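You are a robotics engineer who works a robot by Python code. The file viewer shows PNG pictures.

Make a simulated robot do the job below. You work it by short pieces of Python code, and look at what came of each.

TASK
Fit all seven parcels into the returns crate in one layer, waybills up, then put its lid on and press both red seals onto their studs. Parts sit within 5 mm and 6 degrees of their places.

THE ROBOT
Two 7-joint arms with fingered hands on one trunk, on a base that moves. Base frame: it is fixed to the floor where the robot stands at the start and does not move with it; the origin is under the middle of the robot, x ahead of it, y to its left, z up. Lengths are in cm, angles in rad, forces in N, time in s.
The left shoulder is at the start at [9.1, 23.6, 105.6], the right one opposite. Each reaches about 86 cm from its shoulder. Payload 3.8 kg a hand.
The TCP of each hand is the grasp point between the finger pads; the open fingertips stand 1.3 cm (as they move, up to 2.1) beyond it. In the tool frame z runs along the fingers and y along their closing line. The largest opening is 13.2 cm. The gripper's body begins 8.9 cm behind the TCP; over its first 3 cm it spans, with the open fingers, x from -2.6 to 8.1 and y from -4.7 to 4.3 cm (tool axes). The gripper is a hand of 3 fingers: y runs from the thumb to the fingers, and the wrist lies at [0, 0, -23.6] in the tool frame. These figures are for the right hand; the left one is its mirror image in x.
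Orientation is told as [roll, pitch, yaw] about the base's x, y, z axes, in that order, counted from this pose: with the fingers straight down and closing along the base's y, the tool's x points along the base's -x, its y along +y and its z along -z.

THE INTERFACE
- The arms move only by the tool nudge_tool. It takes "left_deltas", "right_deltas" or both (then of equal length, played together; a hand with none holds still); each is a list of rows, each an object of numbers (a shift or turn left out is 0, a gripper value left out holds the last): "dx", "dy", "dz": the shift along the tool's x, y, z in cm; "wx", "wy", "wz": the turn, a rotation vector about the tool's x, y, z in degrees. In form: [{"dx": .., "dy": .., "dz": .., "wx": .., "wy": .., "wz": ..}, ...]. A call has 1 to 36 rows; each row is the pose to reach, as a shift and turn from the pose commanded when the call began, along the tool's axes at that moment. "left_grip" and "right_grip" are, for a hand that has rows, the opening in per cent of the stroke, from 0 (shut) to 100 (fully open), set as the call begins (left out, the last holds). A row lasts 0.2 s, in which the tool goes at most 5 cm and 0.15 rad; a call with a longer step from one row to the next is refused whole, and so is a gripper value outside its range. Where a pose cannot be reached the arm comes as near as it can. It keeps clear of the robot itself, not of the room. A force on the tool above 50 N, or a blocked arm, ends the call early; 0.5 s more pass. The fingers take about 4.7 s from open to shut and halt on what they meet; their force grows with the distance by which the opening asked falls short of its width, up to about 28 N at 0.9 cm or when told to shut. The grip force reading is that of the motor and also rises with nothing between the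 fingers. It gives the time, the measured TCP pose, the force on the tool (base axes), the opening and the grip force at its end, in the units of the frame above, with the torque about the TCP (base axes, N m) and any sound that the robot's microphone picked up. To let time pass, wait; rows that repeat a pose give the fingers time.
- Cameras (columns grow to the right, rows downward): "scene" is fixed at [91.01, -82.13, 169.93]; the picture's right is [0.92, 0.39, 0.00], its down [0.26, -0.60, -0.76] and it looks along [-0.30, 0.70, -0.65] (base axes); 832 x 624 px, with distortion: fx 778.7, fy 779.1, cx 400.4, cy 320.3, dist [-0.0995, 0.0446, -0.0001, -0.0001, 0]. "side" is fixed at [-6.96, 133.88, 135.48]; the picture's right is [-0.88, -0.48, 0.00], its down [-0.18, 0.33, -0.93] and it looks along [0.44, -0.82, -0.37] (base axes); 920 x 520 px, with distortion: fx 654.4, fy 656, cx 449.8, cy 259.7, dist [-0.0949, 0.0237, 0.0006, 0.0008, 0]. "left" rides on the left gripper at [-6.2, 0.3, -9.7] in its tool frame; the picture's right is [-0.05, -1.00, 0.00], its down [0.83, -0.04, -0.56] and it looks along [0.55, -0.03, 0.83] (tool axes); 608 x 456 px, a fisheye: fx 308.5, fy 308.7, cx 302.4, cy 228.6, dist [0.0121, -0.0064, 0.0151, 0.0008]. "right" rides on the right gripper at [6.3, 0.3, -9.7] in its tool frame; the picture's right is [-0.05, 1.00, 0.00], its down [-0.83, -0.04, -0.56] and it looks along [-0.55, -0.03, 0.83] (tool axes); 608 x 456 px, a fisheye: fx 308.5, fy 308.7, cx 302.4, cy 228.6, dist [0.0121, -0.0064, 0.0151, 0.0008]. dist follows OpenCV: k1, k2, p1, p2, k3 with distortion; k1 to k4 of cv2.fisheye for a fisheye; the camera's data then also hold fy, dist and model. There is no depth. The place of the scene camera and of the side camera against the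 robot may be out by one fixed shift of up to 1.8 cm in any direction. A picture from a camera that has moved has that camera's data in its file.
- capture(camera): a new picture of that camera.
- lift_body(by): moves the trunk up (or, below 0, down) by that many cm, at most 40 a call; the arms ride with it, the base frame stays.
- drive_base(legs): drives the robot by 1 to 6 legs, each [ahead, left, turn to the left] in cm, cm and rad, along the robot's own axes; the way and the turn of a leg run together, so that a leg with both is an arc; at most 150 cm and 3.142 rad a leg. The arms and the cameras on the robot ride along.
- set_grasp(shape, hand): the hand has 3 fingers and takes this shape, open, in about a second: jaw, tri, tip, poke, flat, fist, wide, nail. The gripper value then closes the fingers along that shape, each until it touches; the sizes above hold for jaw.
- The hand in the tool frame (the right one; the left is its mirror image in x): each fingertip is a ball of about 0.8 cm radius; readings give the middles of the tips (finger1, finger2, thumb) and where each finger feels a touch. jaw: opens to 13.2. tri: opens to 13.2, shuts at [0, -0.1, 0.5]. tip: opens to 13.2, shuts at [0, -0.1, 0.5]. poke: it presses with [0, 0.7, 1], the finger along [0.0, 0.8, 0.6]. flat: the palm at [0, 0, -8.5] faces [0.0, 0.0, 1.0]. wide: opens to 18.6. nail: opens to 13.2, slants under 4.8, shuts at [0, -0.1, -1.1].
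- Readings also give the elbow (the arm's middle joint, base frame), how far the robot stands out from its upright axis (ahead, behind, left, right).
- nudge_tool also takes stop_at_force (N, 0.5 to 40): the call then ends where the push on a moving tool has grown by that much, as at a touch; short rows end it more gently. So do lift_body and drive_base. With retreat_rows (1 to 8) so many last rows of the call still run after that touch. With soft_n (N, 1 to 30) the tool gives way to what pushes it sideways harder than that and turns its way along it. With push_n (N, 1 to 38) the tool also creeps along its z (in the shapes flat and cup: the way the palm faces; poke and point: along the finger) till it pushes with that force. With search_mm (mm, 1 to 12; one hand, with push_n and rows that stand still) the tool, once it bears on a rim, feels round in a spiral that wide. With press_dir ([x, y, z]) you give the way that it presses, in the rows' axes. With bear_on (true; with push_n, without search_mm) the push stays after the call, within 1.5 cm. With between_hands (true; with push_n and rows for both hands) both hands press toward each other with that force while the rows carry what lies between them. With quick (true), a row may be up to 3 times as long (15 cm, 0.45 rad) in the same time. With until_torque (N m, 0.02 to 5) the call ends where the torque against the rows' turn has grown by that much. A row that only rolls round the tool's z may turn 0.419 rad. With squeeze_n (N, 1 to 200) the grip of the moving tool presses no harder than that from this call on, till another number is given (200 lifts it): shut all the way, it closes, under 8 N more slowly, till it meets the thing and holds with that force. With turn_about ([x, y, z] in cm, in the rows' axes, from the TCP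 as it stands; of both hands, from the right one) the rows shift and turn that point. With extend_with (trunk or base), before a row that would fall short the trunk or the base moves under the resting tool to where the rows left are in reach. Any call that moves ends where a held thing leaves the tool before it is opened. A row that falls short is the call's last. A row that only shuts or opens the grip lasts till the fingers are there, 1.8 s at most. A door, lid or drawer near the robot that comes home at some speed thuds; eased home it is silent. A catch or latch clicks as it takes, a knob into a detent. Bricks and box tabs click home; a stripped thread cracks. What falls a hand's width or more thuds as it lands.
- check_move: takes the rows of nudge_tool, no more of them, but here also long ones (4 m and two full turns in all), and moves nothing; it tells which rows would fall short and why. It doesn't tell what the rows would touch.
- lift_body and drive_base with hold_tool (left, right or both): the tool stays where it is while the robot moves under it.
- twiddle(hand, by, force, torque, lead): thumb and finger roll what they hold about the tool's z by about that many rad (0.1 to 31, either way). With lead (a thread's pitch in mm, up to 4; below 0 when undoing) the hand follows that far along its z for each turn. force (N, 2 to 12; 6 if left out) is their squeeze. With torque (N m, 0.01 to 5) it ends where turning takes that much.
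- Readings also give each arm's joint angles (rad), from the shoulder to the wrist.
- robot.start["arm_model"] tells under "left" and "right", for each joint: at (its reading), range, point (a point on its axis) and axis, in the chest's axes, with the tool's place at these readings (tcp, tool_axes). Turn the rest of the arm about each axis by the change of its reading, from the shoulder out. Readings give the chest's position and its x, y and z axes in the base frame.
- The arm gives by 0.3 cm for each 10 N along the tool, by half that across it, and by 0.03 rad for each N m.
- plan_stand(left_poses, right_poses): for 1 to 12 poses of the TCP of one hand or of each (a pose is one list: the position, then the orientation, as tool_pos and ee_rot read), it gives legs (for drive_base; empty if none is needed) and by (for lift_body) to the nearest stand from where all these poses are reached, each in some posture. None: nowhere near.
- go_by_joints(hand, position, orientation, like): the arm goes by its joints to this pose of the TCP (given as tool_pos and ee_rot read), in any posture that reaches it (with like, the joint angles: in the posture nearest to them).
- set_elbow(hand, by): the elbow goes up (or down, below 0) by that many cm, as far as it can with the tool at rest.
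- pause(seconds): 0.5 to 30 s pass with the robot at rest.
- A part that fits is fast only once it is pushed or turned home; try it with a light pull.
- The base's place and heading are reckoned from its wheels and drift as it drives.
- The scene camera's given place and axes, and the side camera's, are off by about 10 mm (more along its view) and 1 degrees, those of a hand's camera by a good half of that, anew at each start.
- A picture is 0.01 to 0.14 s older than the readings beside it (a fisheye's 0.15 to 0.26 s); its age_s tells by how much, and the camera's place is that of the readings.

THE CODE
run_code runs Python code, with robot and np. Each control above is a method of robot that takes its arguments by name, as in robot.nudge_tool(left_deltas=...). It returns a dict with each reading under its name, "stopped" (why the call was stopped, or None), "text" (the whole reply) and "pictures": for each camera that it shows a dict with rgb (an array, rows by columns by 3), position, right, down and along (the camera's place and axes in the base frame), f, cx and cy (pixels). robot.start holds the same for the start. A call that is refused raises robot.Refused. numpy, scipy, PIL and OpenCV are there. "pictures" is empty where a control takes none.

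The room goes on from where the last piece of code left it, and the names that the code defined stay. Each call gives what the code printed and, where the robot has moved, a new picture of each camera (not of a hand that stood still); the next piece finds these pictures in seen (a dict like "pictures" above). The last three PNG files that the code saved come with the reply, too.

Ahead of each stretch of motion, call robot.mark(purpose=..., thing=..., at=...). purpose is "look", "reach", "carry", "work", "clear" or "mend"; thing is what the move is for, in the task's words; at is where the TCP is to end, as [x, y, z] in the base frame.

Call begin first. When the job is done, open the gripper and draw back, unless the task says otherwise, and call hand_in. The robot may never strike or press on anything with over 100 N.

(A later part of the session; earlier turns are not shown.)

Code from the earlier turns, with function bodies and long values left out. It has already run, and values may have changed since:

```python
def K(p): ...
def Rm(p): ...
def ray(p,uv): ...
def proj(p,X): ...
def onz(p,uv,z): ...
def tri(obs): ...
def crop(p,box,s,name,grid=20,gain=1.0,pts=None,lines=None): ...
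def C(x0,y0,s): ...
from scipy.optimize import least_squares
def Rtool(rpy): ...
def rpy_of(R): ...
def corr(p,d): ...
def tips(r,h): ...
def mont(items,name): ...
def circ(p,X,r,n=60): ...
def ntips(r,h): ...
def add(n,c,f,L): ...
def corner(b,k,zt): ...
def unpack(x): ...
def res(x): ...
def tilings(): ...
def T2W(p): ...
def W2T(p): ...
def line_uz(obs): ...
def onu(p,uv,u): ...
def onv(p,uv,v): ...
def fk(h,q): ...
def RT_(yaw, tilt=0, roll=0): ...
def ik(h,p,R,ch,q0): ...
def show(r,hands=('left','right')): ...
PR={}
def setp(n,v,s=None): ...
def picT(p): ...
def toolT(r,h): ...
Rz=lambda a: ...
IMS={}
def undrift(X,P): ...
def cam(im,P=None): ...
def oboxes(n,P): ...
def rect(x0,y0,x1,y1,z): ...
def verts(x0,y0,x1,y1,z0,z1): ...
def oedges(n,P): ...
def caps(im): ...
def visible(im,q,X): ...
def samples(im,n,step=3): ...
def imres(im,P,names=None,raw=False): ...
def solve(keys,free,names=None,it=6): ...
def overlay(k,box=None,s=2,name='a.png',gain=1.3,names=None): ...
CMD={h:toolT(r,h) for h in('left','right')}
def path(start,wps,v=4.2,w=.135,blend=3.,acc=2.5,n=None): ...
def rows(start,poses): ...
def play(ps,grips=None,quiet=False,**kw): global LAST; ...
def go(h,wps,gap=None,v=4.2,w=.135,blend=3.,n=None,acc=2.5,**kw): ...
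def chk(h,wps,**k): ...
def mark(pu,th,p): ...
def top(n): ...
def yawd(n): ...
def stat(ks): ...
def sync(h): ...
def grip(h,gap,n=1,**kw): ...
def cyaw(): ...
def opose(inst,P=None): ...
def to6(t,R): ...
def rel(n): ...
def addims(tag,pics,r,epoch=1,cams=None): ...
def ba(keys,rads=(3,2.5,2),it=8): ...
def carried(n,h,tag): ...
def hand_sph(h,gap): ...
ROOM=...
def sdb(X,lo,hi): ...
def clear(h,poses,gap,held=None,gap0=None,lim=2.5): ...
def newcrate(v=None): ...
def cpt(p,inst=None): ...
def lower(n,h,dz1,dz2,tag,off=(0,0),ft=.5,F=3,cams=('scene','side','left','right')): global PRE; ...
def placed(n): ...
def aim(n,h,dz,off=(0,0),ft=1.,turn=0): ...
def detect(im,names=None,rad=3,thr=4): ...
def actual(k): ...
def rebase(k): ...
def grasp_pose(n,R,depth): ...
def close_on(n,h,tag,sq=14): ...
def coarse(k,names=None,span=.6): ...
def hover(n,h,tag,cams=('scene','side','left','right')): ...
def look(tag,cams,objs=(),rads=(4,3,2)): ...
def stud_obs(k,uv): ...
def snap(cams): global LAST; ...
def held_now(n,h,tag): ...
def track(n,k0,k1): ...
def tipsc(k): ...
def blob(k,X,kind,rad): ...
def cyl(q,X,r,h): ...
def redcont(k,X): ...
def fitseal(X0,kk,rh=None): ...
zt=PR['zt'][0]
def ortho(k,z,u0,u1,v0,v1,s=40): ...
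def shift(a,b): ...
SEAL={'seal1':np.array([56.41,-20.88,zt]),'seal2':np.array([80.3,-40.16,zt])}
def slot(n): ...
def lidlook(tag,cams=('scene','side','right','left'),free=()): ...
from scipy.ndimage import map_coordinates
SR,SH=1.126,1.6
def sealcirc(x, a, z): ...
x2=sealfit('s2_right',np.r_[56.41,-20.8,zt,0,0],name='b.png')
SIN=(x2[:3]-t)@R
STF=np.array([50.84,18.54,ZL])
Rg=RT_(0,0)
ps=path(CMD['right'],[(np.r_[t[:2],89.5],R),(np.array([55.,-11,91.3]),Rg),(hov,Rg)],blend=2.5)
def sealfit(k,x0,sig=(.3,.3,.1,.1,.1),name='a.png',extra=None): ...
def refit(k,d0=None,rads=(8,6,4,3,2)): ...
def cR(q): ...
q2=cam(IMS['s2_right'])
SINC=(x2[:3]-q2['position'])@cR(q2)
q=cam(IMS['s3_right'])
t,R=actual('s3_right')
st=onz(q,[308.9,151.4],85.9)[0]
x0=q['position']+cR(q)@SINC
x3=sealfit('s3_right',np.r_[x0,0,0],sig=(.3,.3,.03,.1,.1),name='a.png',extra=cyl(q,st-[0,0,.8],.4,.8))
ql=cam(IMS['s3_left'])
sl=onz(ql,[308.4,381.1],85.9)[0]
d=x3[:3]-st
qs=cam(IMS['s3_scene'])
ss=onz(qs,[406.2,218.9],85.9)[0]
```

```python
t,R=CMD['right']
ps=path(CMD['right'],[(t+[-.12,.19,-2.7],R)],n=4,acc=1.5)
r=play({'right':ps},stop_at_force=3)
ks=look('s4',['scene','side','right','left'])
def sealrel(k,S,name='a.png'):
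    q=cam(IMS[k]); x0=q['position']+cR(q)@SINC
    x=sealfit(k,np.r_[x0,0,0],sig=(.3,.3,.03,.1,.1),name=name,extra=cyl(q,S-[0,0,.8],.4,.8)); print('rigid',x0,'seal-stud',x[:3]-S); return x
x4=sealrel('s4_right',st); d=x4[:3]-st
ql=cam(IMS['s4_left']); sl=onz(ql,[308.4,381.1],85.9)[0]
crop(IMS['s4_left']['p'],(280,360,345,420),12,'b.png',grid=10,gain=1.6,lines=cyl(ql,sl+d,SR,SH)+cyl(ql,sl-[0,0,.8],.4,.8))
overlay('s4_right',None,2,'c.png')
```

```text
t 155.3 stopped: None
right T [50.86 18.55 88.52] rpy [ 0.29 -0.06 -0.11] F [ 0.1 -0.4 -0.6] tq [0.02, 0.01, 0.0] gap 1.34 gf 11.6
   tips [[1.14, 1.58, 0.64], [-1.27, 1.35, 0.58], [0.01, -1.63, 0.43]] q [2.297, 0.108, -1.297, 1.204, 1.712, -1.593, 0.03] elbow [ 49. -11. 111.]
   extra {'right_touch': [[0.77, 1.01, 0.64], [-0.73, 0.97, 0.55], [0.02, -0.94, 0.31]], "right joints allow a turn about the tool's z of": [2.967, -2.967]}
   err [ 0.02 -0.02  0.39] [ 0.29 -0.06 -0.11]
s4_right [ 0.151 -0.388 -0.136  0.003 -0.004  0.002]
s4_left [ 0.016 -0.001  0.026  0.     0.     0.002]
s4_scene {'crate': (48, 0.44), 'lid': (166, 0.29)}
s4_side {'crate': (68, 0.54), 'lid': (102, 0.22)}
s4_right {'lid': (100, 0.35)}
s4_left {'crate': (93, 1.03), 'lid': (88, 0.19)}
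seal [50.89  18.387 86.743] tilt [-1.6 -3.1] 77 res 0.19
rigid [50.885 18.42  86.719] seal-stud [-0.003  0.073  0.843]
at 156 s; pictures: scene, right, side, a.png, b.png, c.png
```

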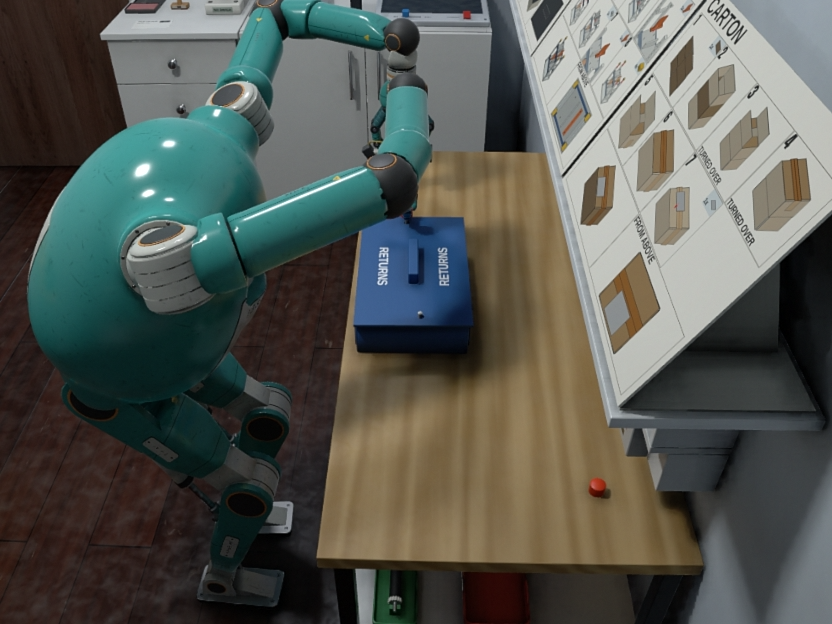

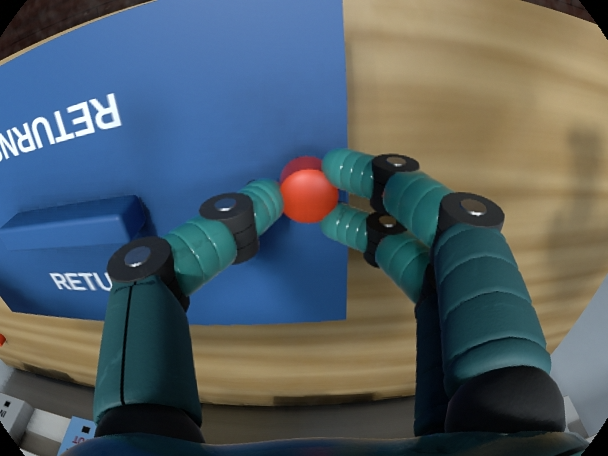

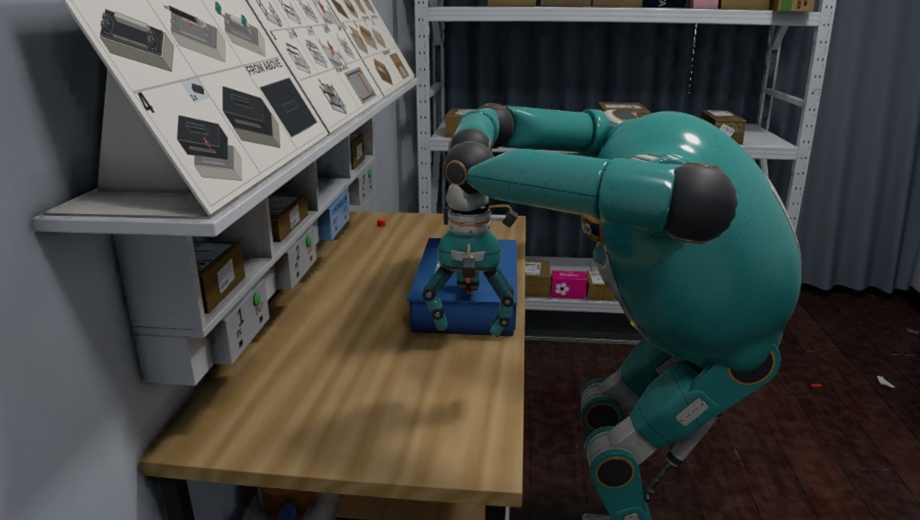

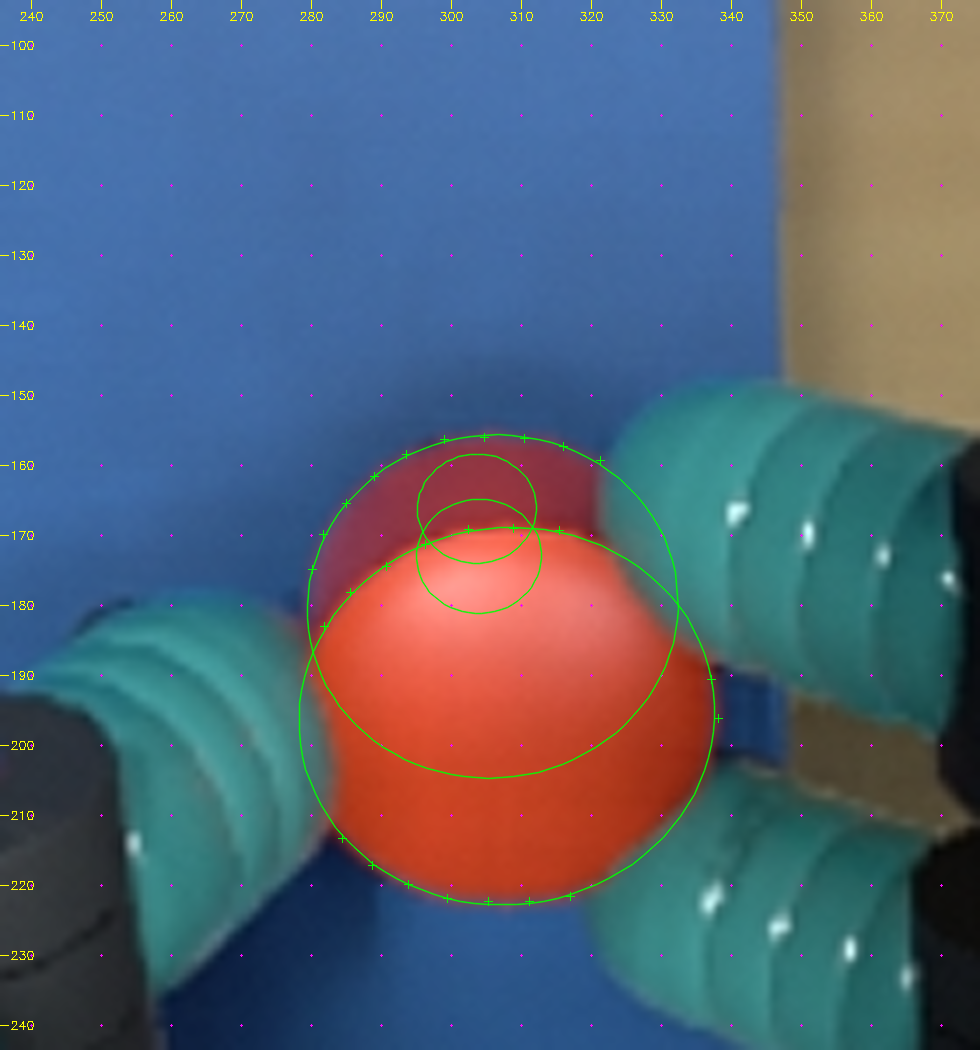

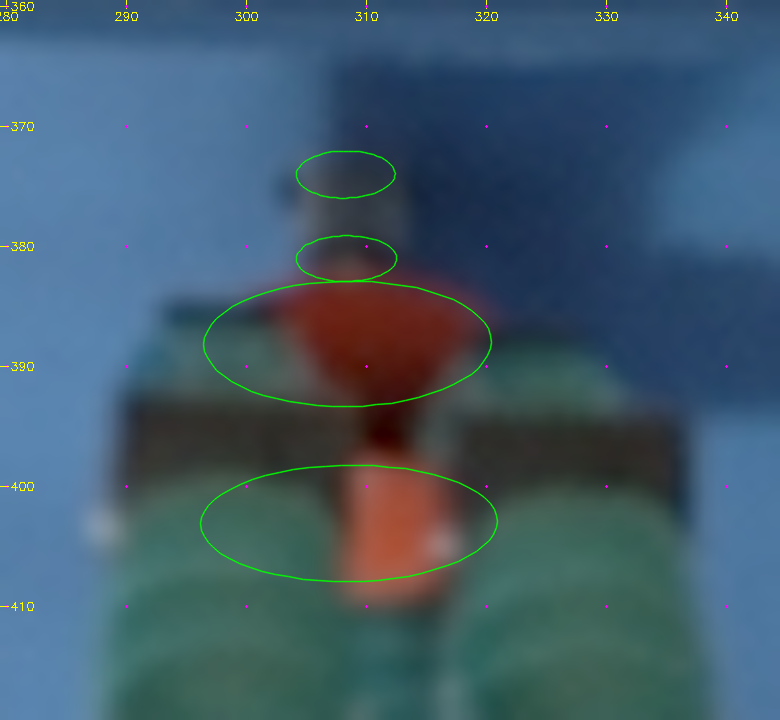

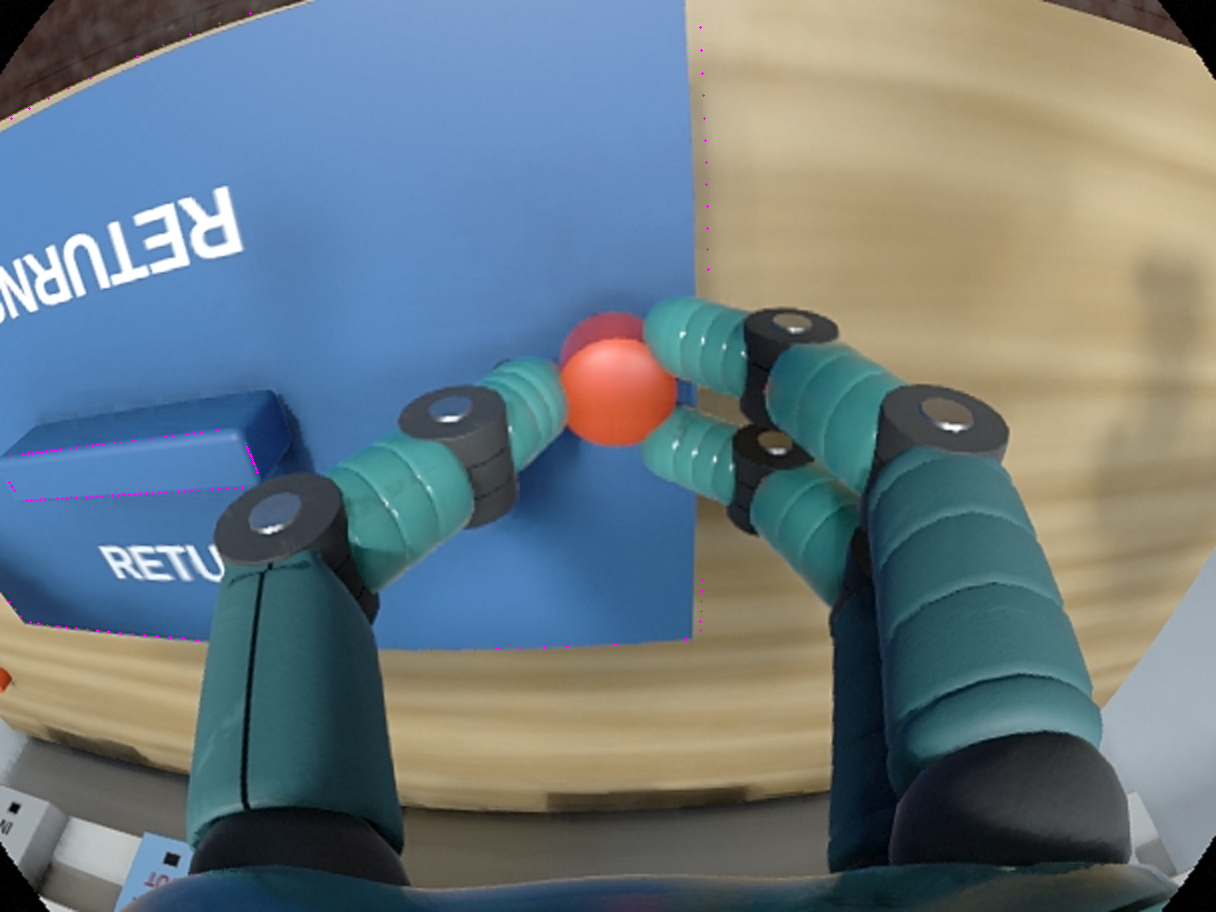

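```python
t,R=CMD['right']
mark('work','first red seal',STF-Rg@SIN)
ps=path(CMD['right'],[(t+[-.04,0,-1.9],R)],n=7,acc=1.5)
r=play({'right':ps},stop_at_force=5)
xt=lambda r:print([l for l in r['text'].split('\n') if not l.startswith(('left_','right_','chest','robot x','stands','trunk'))])
xt(r)
ks=look('s5',['scene','side','right','left'])
x5=sealrel('s5_right',st)
crop(IMS['s5_left']['p'],(280,350,345,410),12,'b.png',grid=10,gain=1.6)
```

```text
t 157.8 stopped: stopped in row 7 (right hand): the force on the tool changed by as much as was asked; the commanded pose now lies on the row's line, as far along as the tool got
right T [50.88 18.5  87.  ] rpy [ 0.17 -0.06 -0.11] F [3.9 0.5 0.7] tq [0.04, 0.02, 0.03] gap 1.32 gf 15.0
   tips [[1.19, 1.41, 0.56], [-1.27, 1.35, 0.58], [0.01, -1.63, 0.43]] q [2.269, 0.105, -1.309, 1.216, 1.689, -1.576, 0.037] elbow [ 49. -11. 110.]
   extra {'right_touch': [[0.7, 1.08, 0.59], [-0.71, 0.87, 0.48], [-0.06, -1.03, 0.38]], "right joints allow a turn about the tool's z of": [2.967, -2.967], 'heard': 'snap', 'stopped in row 7 (right hand)': "the force on the tool changed by as much as was asked; the commanded pose now lies on the row's line, as far along as the tool got"}
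   err [ 0.08 -0.08  0.77] [ 0.17 -0.06 -0.11]
['time_s: 157.8', "right joints allow a turn about the tool's z of: [2.967, -2.967]", 'heard: snap', "stopped in row 7 (right hand): the force on the tool changed by as much as was asked; the commanded pose now lies on the row's line, as far along as the tool got"]
s5_right [ 0.134 -0.141  0.076 -0.    -0.001  0.001]
s5_left [ 0.016 -0.     0.024  0.     0.     0.002]
s5_scene {'crate': (48, 0.45), 'lid': (166, 0.27)}
s5_side {'crate': (70, 0.6), 'lid': (96, 0.25)}
s5_right {'lid': (82, 0.2)}
s5_left {'crate': (85, 1.15), 'lid': (76, 0.2)}
seal [50.8   18.494 85.42 ] tilt [-0.5 -0.7] 75 res 0.16
rigid [50.821 18.502 85.379] seal-stud [-0.093  0.18  -0.48 ]
at 158 s; pictures: scene, right, side, a.png, b.png
```

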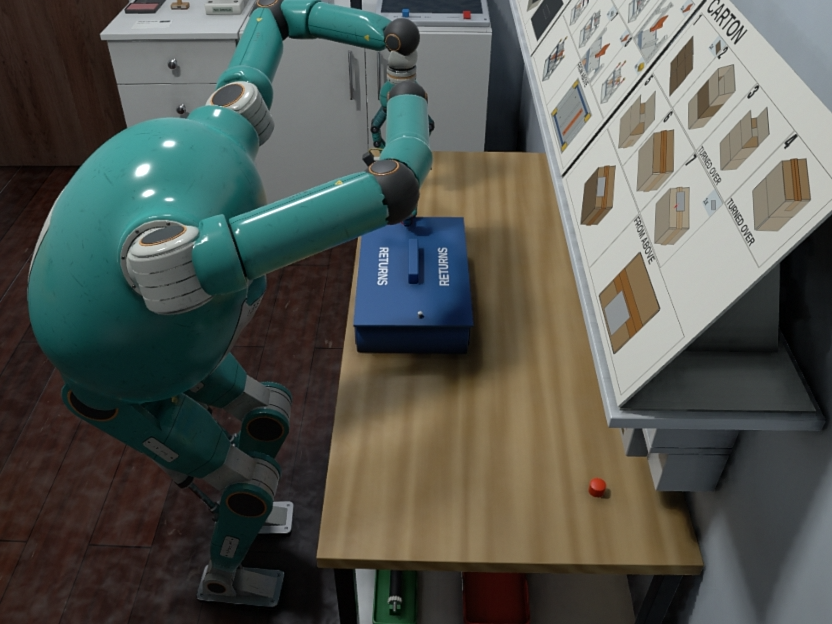

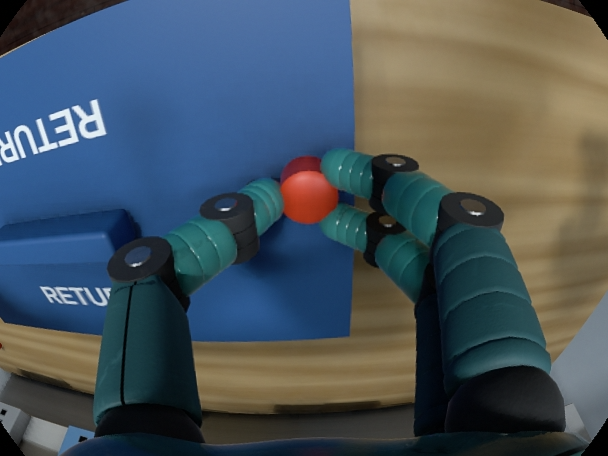

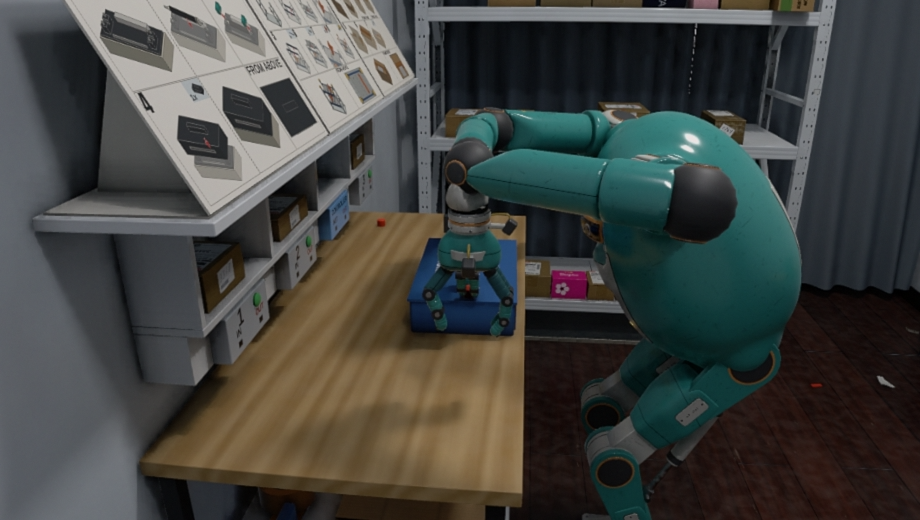

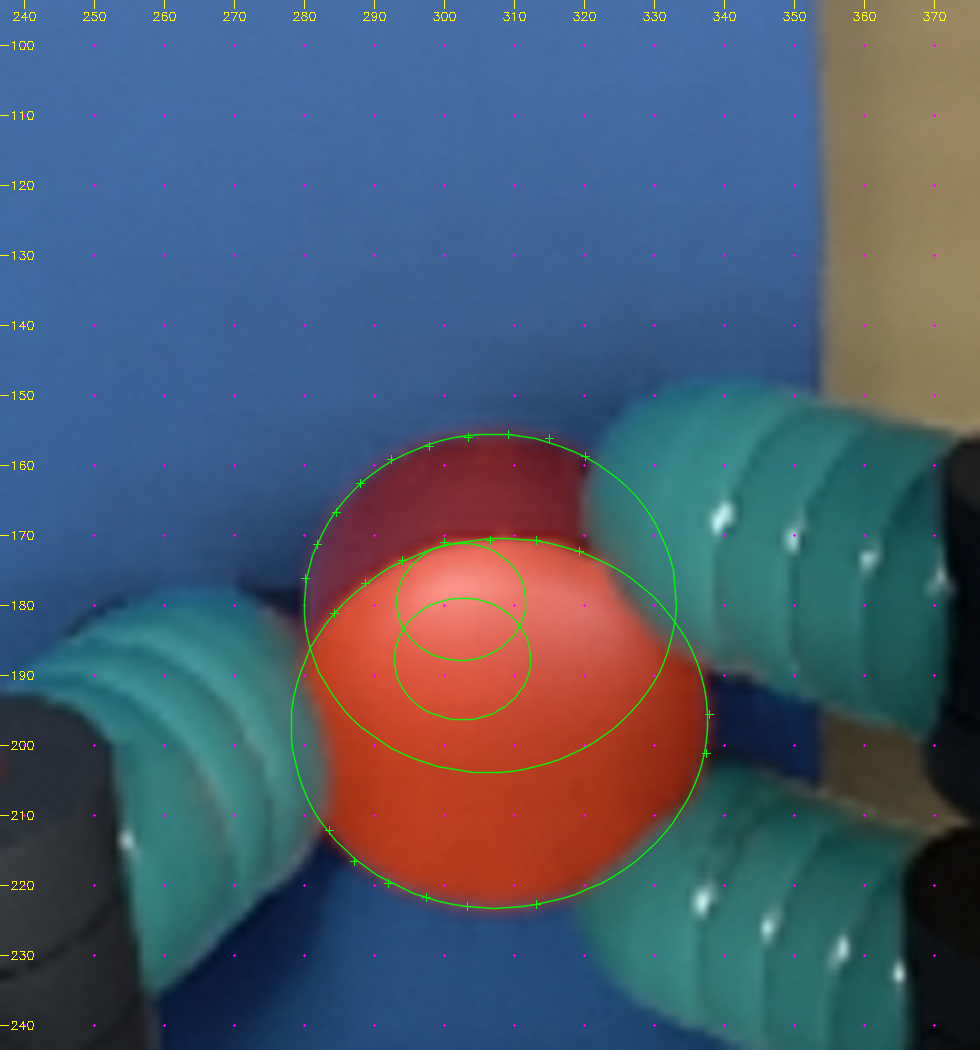

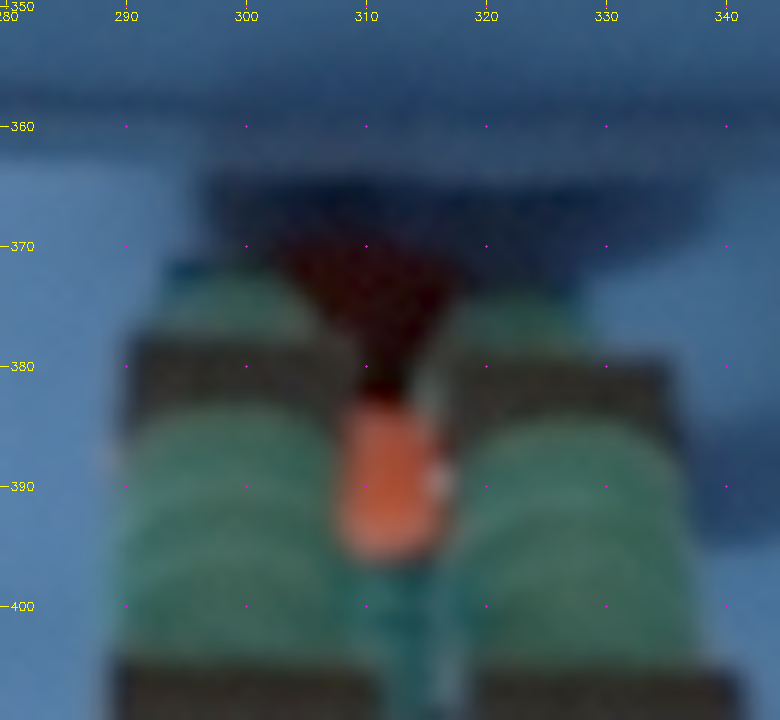

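```python
r=play({'right':[CMD['right']]*4},push_n=10); xt(r)
t,R=CMD['right']
r=play({'right':[(t+[0,0,.15*(i+1)],R) for i in range(3)]+[(t+[0,0,.45],R)]*2},stop_at_force=14); xt(r)
```

```text
t 159.3 stopped: None
right T [50.92 18.49 86.84] rpy [ 0.57 -0.06 -0.11] F [ 3.2 -0.7 10.9] tq [0.04, -0.01, -0.03] gap 1.33 gf 16.1
   tips [[1.23, 1.41, 0.61], [-1.27, 1.35, 0.58], [0.01, -1.63, 0.43]] q [2.265, 0.106, -1.309, 1.218, 1.686, -1.573, 0.038] elbow [ 49. -12. 110.]
   extra {'left_mean force': [0.09, -0.08, 0.04], 'right_mean force': [3.04, 0.81, 7.58], 'right_touch': [[0.83, 0.98, 0.57], [-0.65, 0.93, 0.45], [-0.03, -1.04, 0.45]], "right joints allow a turn about the tool's z of": [2.967, -2.967]}
   err [ 0.04 -0.01 -0.16] [ 0.4 -0.   0. ]
['time_s: 159.3', "right joints allow a turn about the tool's z of: [2.967, -2.967]"]
t 160.5 stopped: None
right T [50.8  18.48 87.01] rpy [ 0.34  0.06 -0.06] F [2.8 0.4 1.5] tq [0.03, 0.01, 0.03] gap 1.32 gf 15.7
   tips [[1.23, 1.41, 0.61], [-1.27, 1.35, 0.58], [0.01, -1.63, 0.43]] q [2.267, 0.105, -1.307, 1.218, 1.686, -1.578, 0.038] elbow [ 49. -11. 110.]
   extra {'left_mean force': [0.19, 0.78, -0.22], 'right_mean force': [2.37, 1.56, 1.44], 'right_touch': [[0.79, 0.98, 0.51], [-0.71, 0.93, 0.44], [-0.05, -1.07, 0.44]], "right joints allow a turn about the tool's z of": [2.967, -2.967]}
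   err [-0.12 -0.02 -0.28] [-0.23  0.11  0.06]
['time_s: 160.5', "right joints allow a turn about the tool's z of: [2.967, -2.967]"]
at 161 s; pictures: scene, side
```

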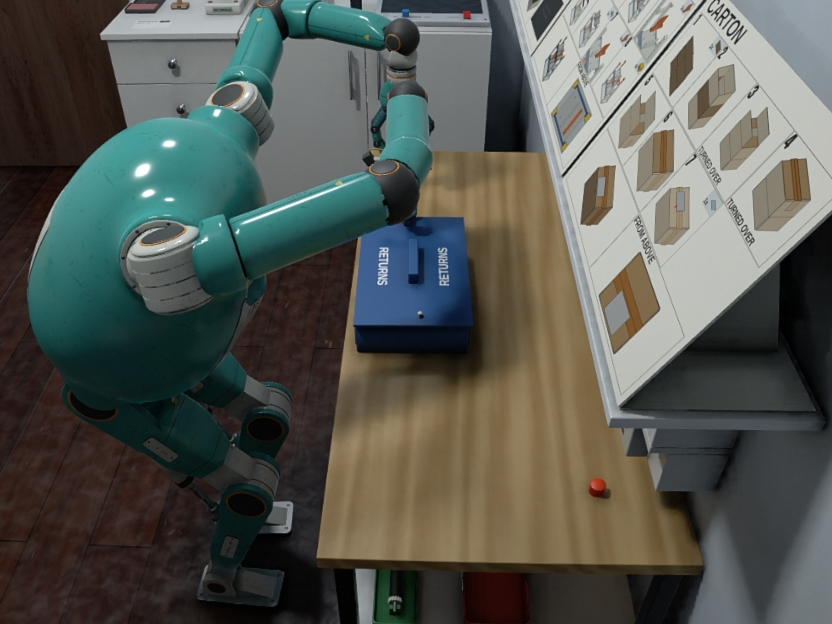

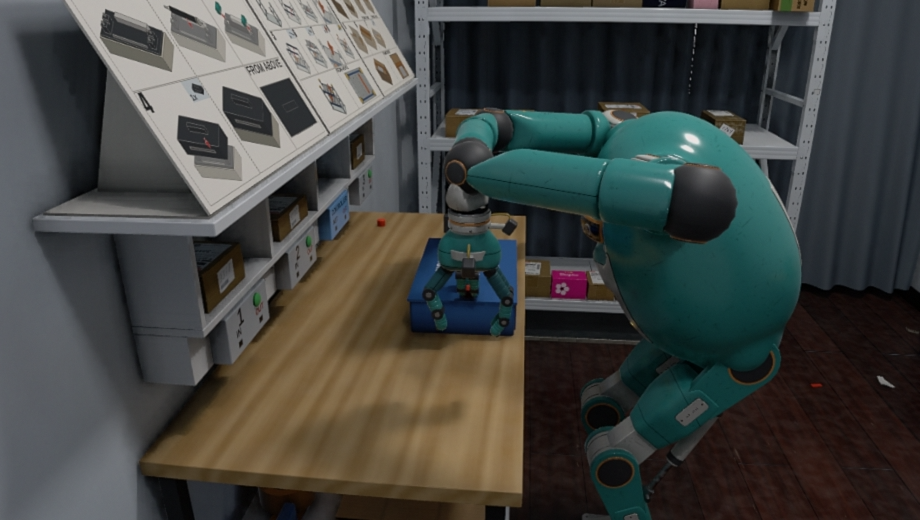

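```python
t,R=CMD['right']
r=play({'right':[(t+[.03,.02,.15],R)]+[(t+[.05,.03,.3],R)]*3},stop_at_force=7); xt(r)
```

```text
t 161.5 stopped: None
right T [50.8  18.47 87.05] rpy [ 0.34  0.06 -0.06] F [ 1.8  0.6 -2.6] tq [0.02, 0.03, -0.02] gap 1.33 gf 16.4
   tips [[1.21, 1.36, 0.6], [-1.27, 1.35, 0.58], [0.01, -1.63, 0.43]] q [2.267, 0.105, -1.307, 1.218, 1.688, -1.58, 0.038] elbow [ 49. -11. 110.]
   extra {'left_mean force': [-0.07, -0.16, 0.09], 'right_mean force': [2.19, 1.77, -2.57], 'right_touch': [[0.85, 1.02, 0.55], [-0.66, 0.98, 0.54], [0.03, -0.97, 0.42]], "right joints allow a turn about the tool's z of": [2.967, -2.967]}
   err [-0.17 -0.06 -0.54] [-0.23  0.11  0.06]
['time_s: 161.5', "right joints allow a turn about the tool's z of: [2.967, -2.967]"]
at 162 s; pictures: scene, side
```

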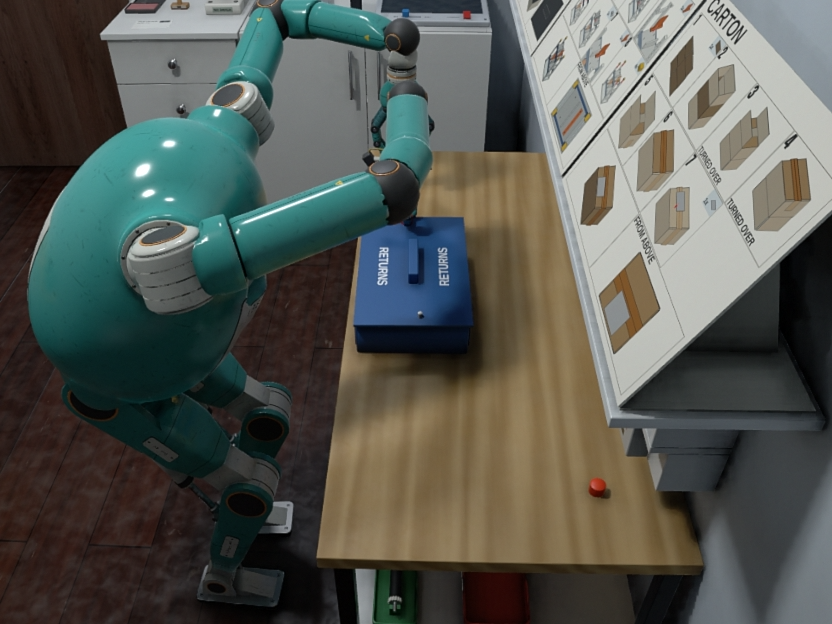

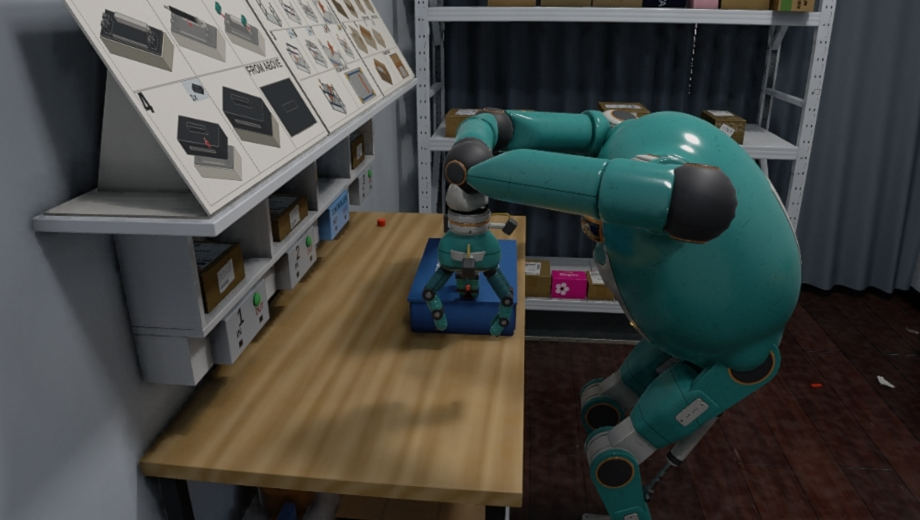

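```python
print(ROOM)
S2=SEAL['seal2']; print(fitseal(S2,['s5_scene','s5_side'],(SR,SH)))
sp,nf=hand_sph('right',3.6)
for yaw in(0,-20,20):
  for tl in(12,15,18,21,25):
    R=RT_(yaw,tl); lo=np.array([1.2,0,.6])@R.T; t=S2+[0,0,.98-lo[2]]; t[:2]-=(R@[0,0,.5])[:2]
    X=sp[:,:3]@R.T+t
    print(yaw,tl,t.round(2),{k:round(float((sdb(X,*b)-sp[:,3]).min()),2) for k,b in ROOM.items() if (sdb(X,*b)-sp[:,3]).min()<6})
crop(IMS['s5_scene']['p'],(560,380,800,580),4,'a.png',grid=20,gain=1.4); crop(IMS['s5_side']['p'],(320,120,440,240),8,'b.png',grid=10,gain=1.4)
```

```text
{'shelf': ([71.9, -60.7, 113.8], [93, 70, 115.6]), 'cubby': ([81.6, -47.3, 87.0], [93, 57.3, 110.5]), 'table': ([40.3, -53.3, 75], [93, 61.7, 78.06])}
(array([ 80.341, -40.153]), array([0.404, 0.214]))
0 12 [ 80.2  -40.16  79.89] {'cubby': -0.44, 'table': 0.26}
0 15 [ 80.17 -40.16  79.94] {'cubby': 0.21, 'table': 0.26}
0 18 [ 80.15 -40.16  79.99] {'cubby': 0.86, 'table': 0.26}
0 21 [ 80.12 -40.16  80.04] {'cubby': 1.47, 'table': 0.26}
0 25 [ 80.09 -40.16  80.1 ] {'cubby': 1.85, 'table': 0.25}
-20 12 [ 80.2  -40.16  79.87] {'cubby': -0.73, 'table': 0.31}
-20 15 [ 80.17 -40.16  79.92] {'cubby': -0.31, 'table': 0.32}
-20 18 [ 80.15 -40.16  79.97] {'cubby': -0.01, 'table': 0.33}
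-20 21 [ 80.12 -40.16  80.02] {'cubby': 0.18, 'table': 0.34}
-20 25 [ 80.09 -40.16  80.07] {'cubby': 0.53, 'table': 0.35}
20 12 [ 80.2  -40.16  79.87] {'cubby': -0.26, 'table': 0.07}
20 15 [ 80.17 -40.16  79.92] {'cubby': 0.38, 'table': 0.03}
20 18 [ 80.15 -40.16  79.97] {'cubby': 1.02, 'table': -0.02}
20 21 [ 80.12 -40.16  80.02] {'cubby': 1.28, 'table': -0.07}
20 25 [ 80.09 -40.16  80.07] {'cubby': 1.66, 'table': -0.13}
at 162 s; pictures: a.png, b.png
```

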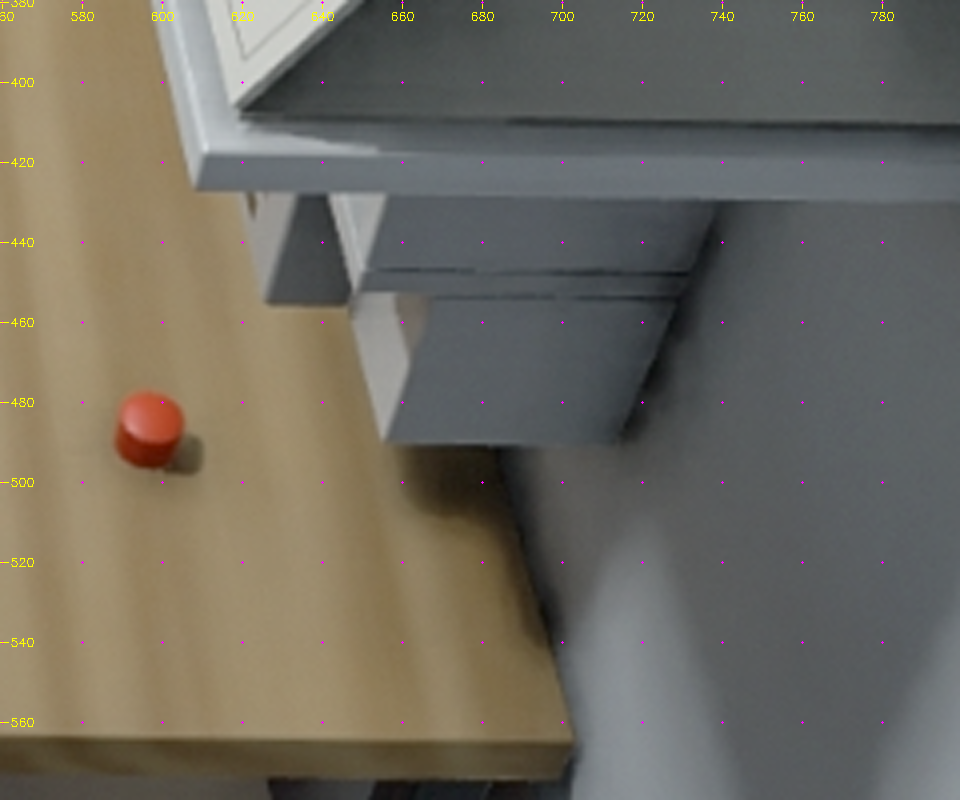

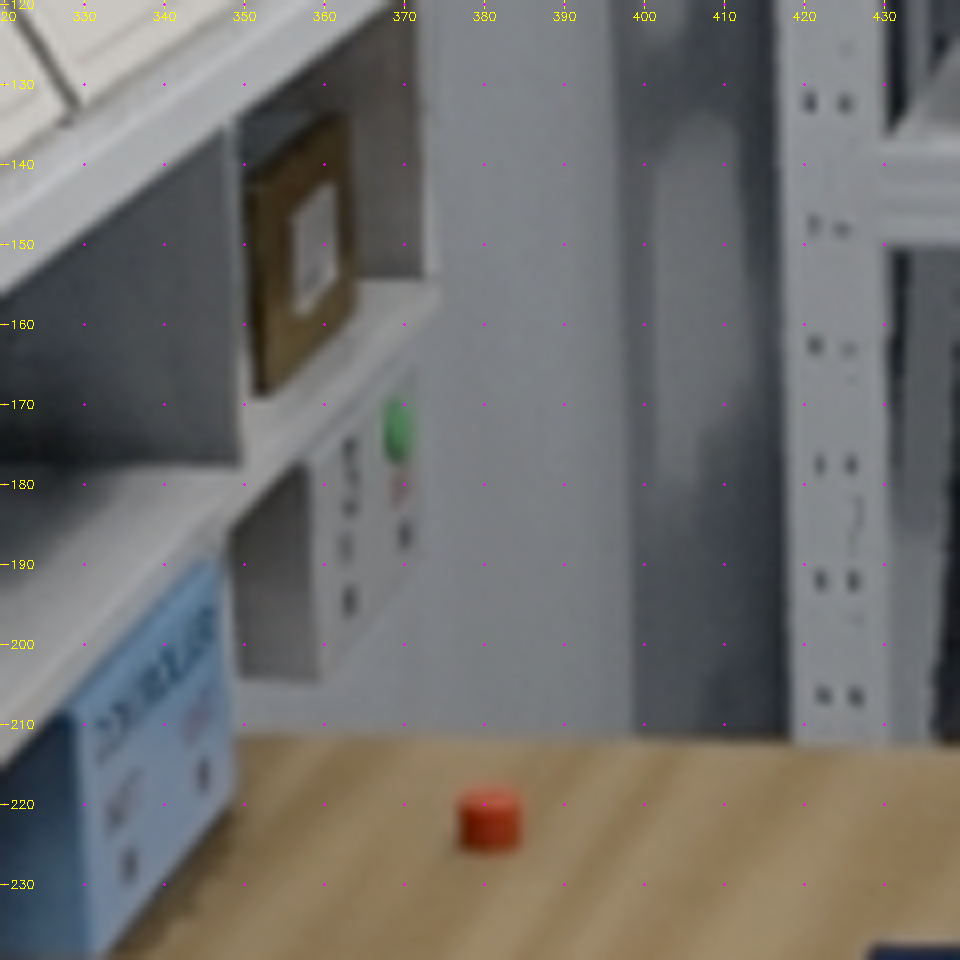

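```python
print(tri([(cam(IMS['s5_scene']),np.array([626,455.5])),(cam(IMS['s5_side']),np.array([372.5,190]))]))
S2=np.array([80.33,-40.155,zt]); SEAL['seal2']=S2
R2=RT_(0,19); G2=S2+[0,0,.93-(np.array([1.2,0,.6])@R2.T)[2]]; G2[:2]-=(R2@[0,0.05,.55])[:2]; print(G2)
H2=G2+[-3.5,0,4]
t,R=CMD['right']
SEAL['seal1']=STF.copy()
ps=path(CMD['right'],[(t+[0,0,4.8],R),(np.array([60.,-2,92.5]),RT_(0,8)),(np.array([73.5,-37,87]),R2),(H2,R2)],blend=2.5)
o=clear('right',ps,4.0,gap0=3.4,lim=5)
c=robot.check_move(right_deltas=rows(CMD['right'],ps+[(G2,R2)])); print(c['text'][:600])
```

```text
(array([ 82.603, -41.441,  87.584]), [array([-0.6,  0.2]), array([-0.3, -0.1])])
[ 80.151 -40.205  79.961]
19 rows; clearances {('fing', 'crate'): (2.19, 0.25), ('fing', 'lid'): (1.47, 0.25), ('fing', 'B'): (3.4, 0.25), ('fing', 'G'): (3.41, 0.25), ('fing', 'Sm'): (3.16, 0.25), ('fing', 'stud'): (1.76, 0.25), ('fing', 'seal1'): (0.88, 0.25), ('hand', 'shelf'): (3.86, 17.25), ('fing', 'cubby'): (3.47, 19), ('fing', 'table'): (4.21, 19), ('fing', 'seal2'): (3.88, 19), ('hand', 'cubby'): (4.56, 19)}
every row is in reach
right fingertips at the last pose, as now bent (base frame): [[87.9, -7.0, 78.9], [90.0, -6.3, 79.8], [90.0, -9.4, 79.5]]
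at 162 s; pictures: scene, side
```

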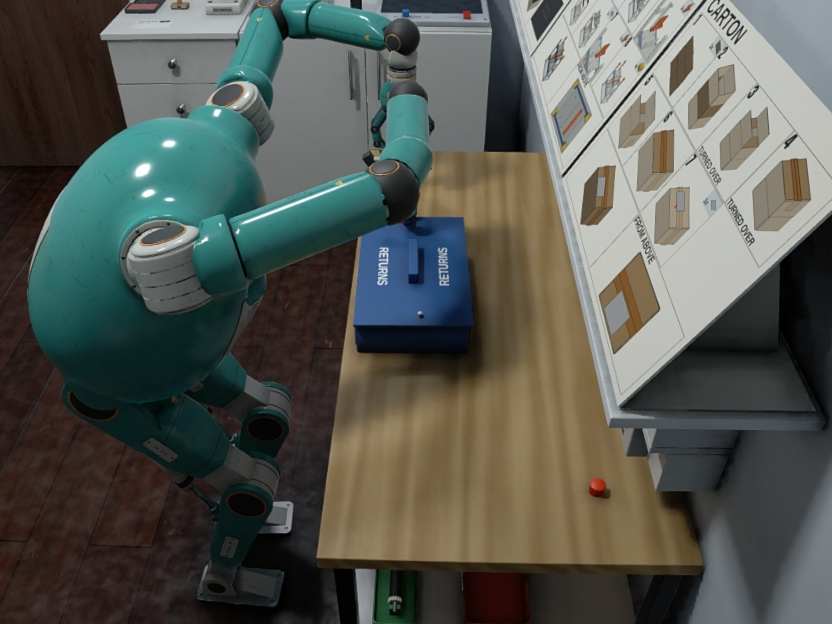

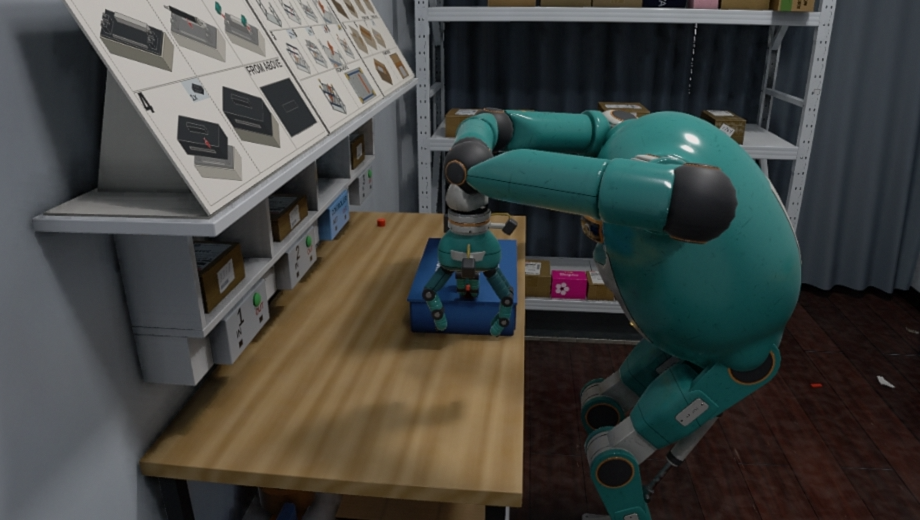

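```python
R2=RT_(0,16); G2=S2+[0,0,.98-(np.array([1.2,0,.6])@R2.T)[2]]; G2[:2]-=(R2@[0,0.05,.55])[:2]; H2=G2+[-3,0,3.5]
t,R=CMD['right']
mark('clear','first red seal',t+[0,0,3])
r=grip('right',3.3,quiet=True); show(r,['right'])
CMD['right']=toolT(r,'right'); t,R=CMD['right']
ps=path(CMD['right'],[(t+[0,0,4.5],R),(np.array([59.5,-2,91.5]),RT_(0,7)),(np.array([73.5,-36,85.5]),R2),(H2,R2)],blend=2.5)
o=clear('right',ps,4.0,lim=4)
if min(v[0] for v in o.values())>.2:
    mark('reach','second red seal',G2)
    r=play({'right':ps},{'right':4.0})
    ks=look('t1',['scene','side','right','left'])
    xa=sealfit('t1_right',np.r_[S2,0,0],sig=(.5,.5,.02,.005,.005)); print(actual('t1_right'))
    overlay('t1_right',None,2,'b.png'); crop(IMS['t1_left']['p'],(270,340,350,410),12,'c.png',grid=10,lines=cyl(cam(IMS['t1_left']),sl-[0,0,.8],SR,SH))
```

```text
t 162.7 stopped: None
right T [50.69 18.59 87.14] rpy [ 0.29  0.11 -0.11] F [-0.3 -0.7 -0.2] tq [0.04, -0.01, 0.03] gap 3.36 gf 0.0
   tips [[1.21, 2.5, 0.59], [-1.2, 2.47, 0.5], [-0.02, -2.58, 0.38]] q [2.269, 0.105, -1.304, 1.218, 1.689, -1.581, 0.038] elbow [ 49. -12. 110.]
   extra {'left_mean force': [-0.02, -0.06, -0.09], 'right_mean force': [0.83, 1.01, -0.73], "right joints allow a turn about the tool's z of": [2.967, -2.967]}
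18 rows; clearances {('fing', 'crate'): (1.77, 0.25), ('fing', 'lid'): (1.05, 0.25), ('fing', 'B'): (3.13, 0.25), ('fing', 'G'): (2.97, 0.25), ('fing', 'Sm'): (2.75, 0.25), ('fing', 'stud'): (1.59, 0.25), ('fing', 'seal1'): (0.66, 0.25), ('hand', 'shelf'): (3.69, 16.25), ('fing', 'cubby'): (2.96, 18), ('fing', 'seal2'): (3.26, 18), ('hand', 'cubby'): (3.41, 18), ('fing', 'table'): (3.76, 18)}
t 166.9 stopped: None
right T [ 77.39 -40.14  83.66] rpy [ -0.29 -16.04   0.46] F [-0.4 -0.4  0.1] tq [-0.04, -0.06, -0.04] gap 4.01 gf 0.0
   tips [[1.18, 2.77, 0.57], [-1.22, 2.76, 0.5], [-0.02, -2.9, 0.37]] q [1.808, 1.335, -1.281, 1.34, 1.548, -1.257, -1.122] elbow [ 43. -50. 108.]
   extra {"right joints allow a turn about the tool's z of": [4.014, -1.745]}
   err [0.21 0.06 0.2 ] [-0.28 -0.04  0.38]
Traceback (most recent call last):
  File "code86", line 11, in <module>
    ks=look('t1',['scene','side','right','left'])
  File "code46", line 46, in look
    if 'img_'+k in PR: coarse(k)
                       ~~~~~~^^^
  File "code46", line 8, in coarse
    X=np.vstack(X); N=np.vstack(N); a=np.arange(-span,span+.01,.1); G=np.array(np.meshgrid(a,a,a[2:-2])).reshape(3,-1).T
ValueError: need at least one array to concatenate
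at 167 s; pictures: scene, right, side
```

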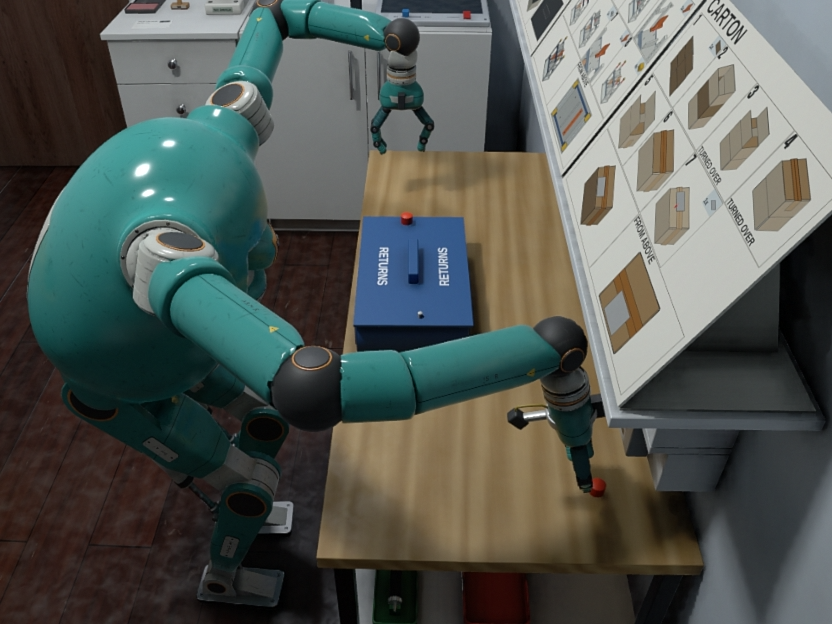

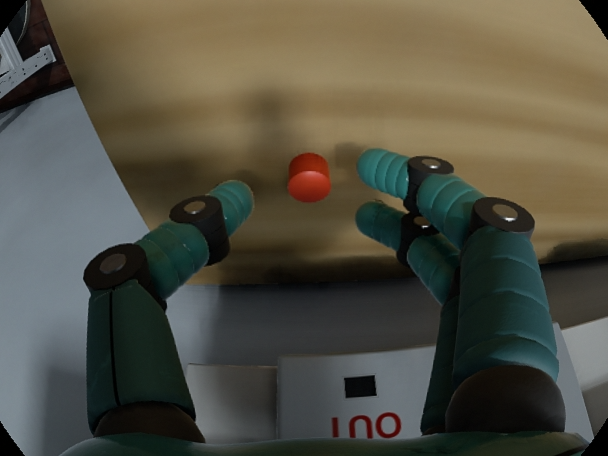

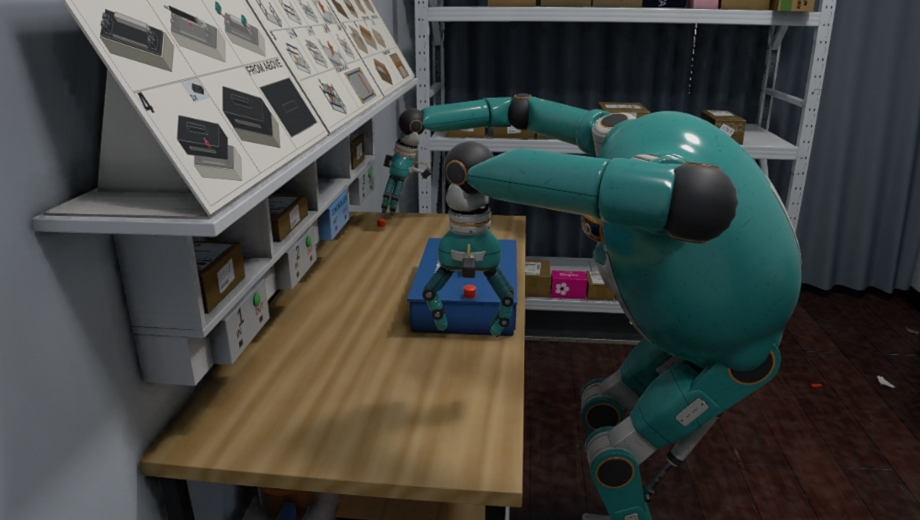

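```python
xa=sealfit('t1_right',np.r_[S2,0,0],sig=(.5,.5,.02,.005,.005),name='z.png'); xb=sealfit('t1_right',np.r_[S2,0,0],sig=(.5,.5,.5,.005,.005),name='z.png'); print(actual('t1_right'))
crop(IMS['t1_side']['p'],(355,100,445,235),8,'a.png',grid=10,gain=1.4); crop(IMS['t1_scene']['p'],(540,360,660,510),7,'b.png',grid=10,gain=1.4)
crop(IMS['t1_left']['p'],(270,340,350,410),12,'c.png',grid=10,lines=cyl(cam(IMS['t1_left']),sl-[0,0,.8],SR,SH))
```

```text
seal [ 80.244 -40.142  78.144] tilt [-0.  -0.3] 130 res 0.22
seal [ 80.192 -40.142  78.209] tilt [-0.  -0.3] 130 res 0.2
(array([ 77.386, -40.141,  83.68 ]), array([[-0.961, -0.007,  0.276],
       [-0.008,  1.   , -0.003],
       [-0.276, -0.005, -0.961]]))
at 167 s; pictures: a.png, b.png, c.png
```

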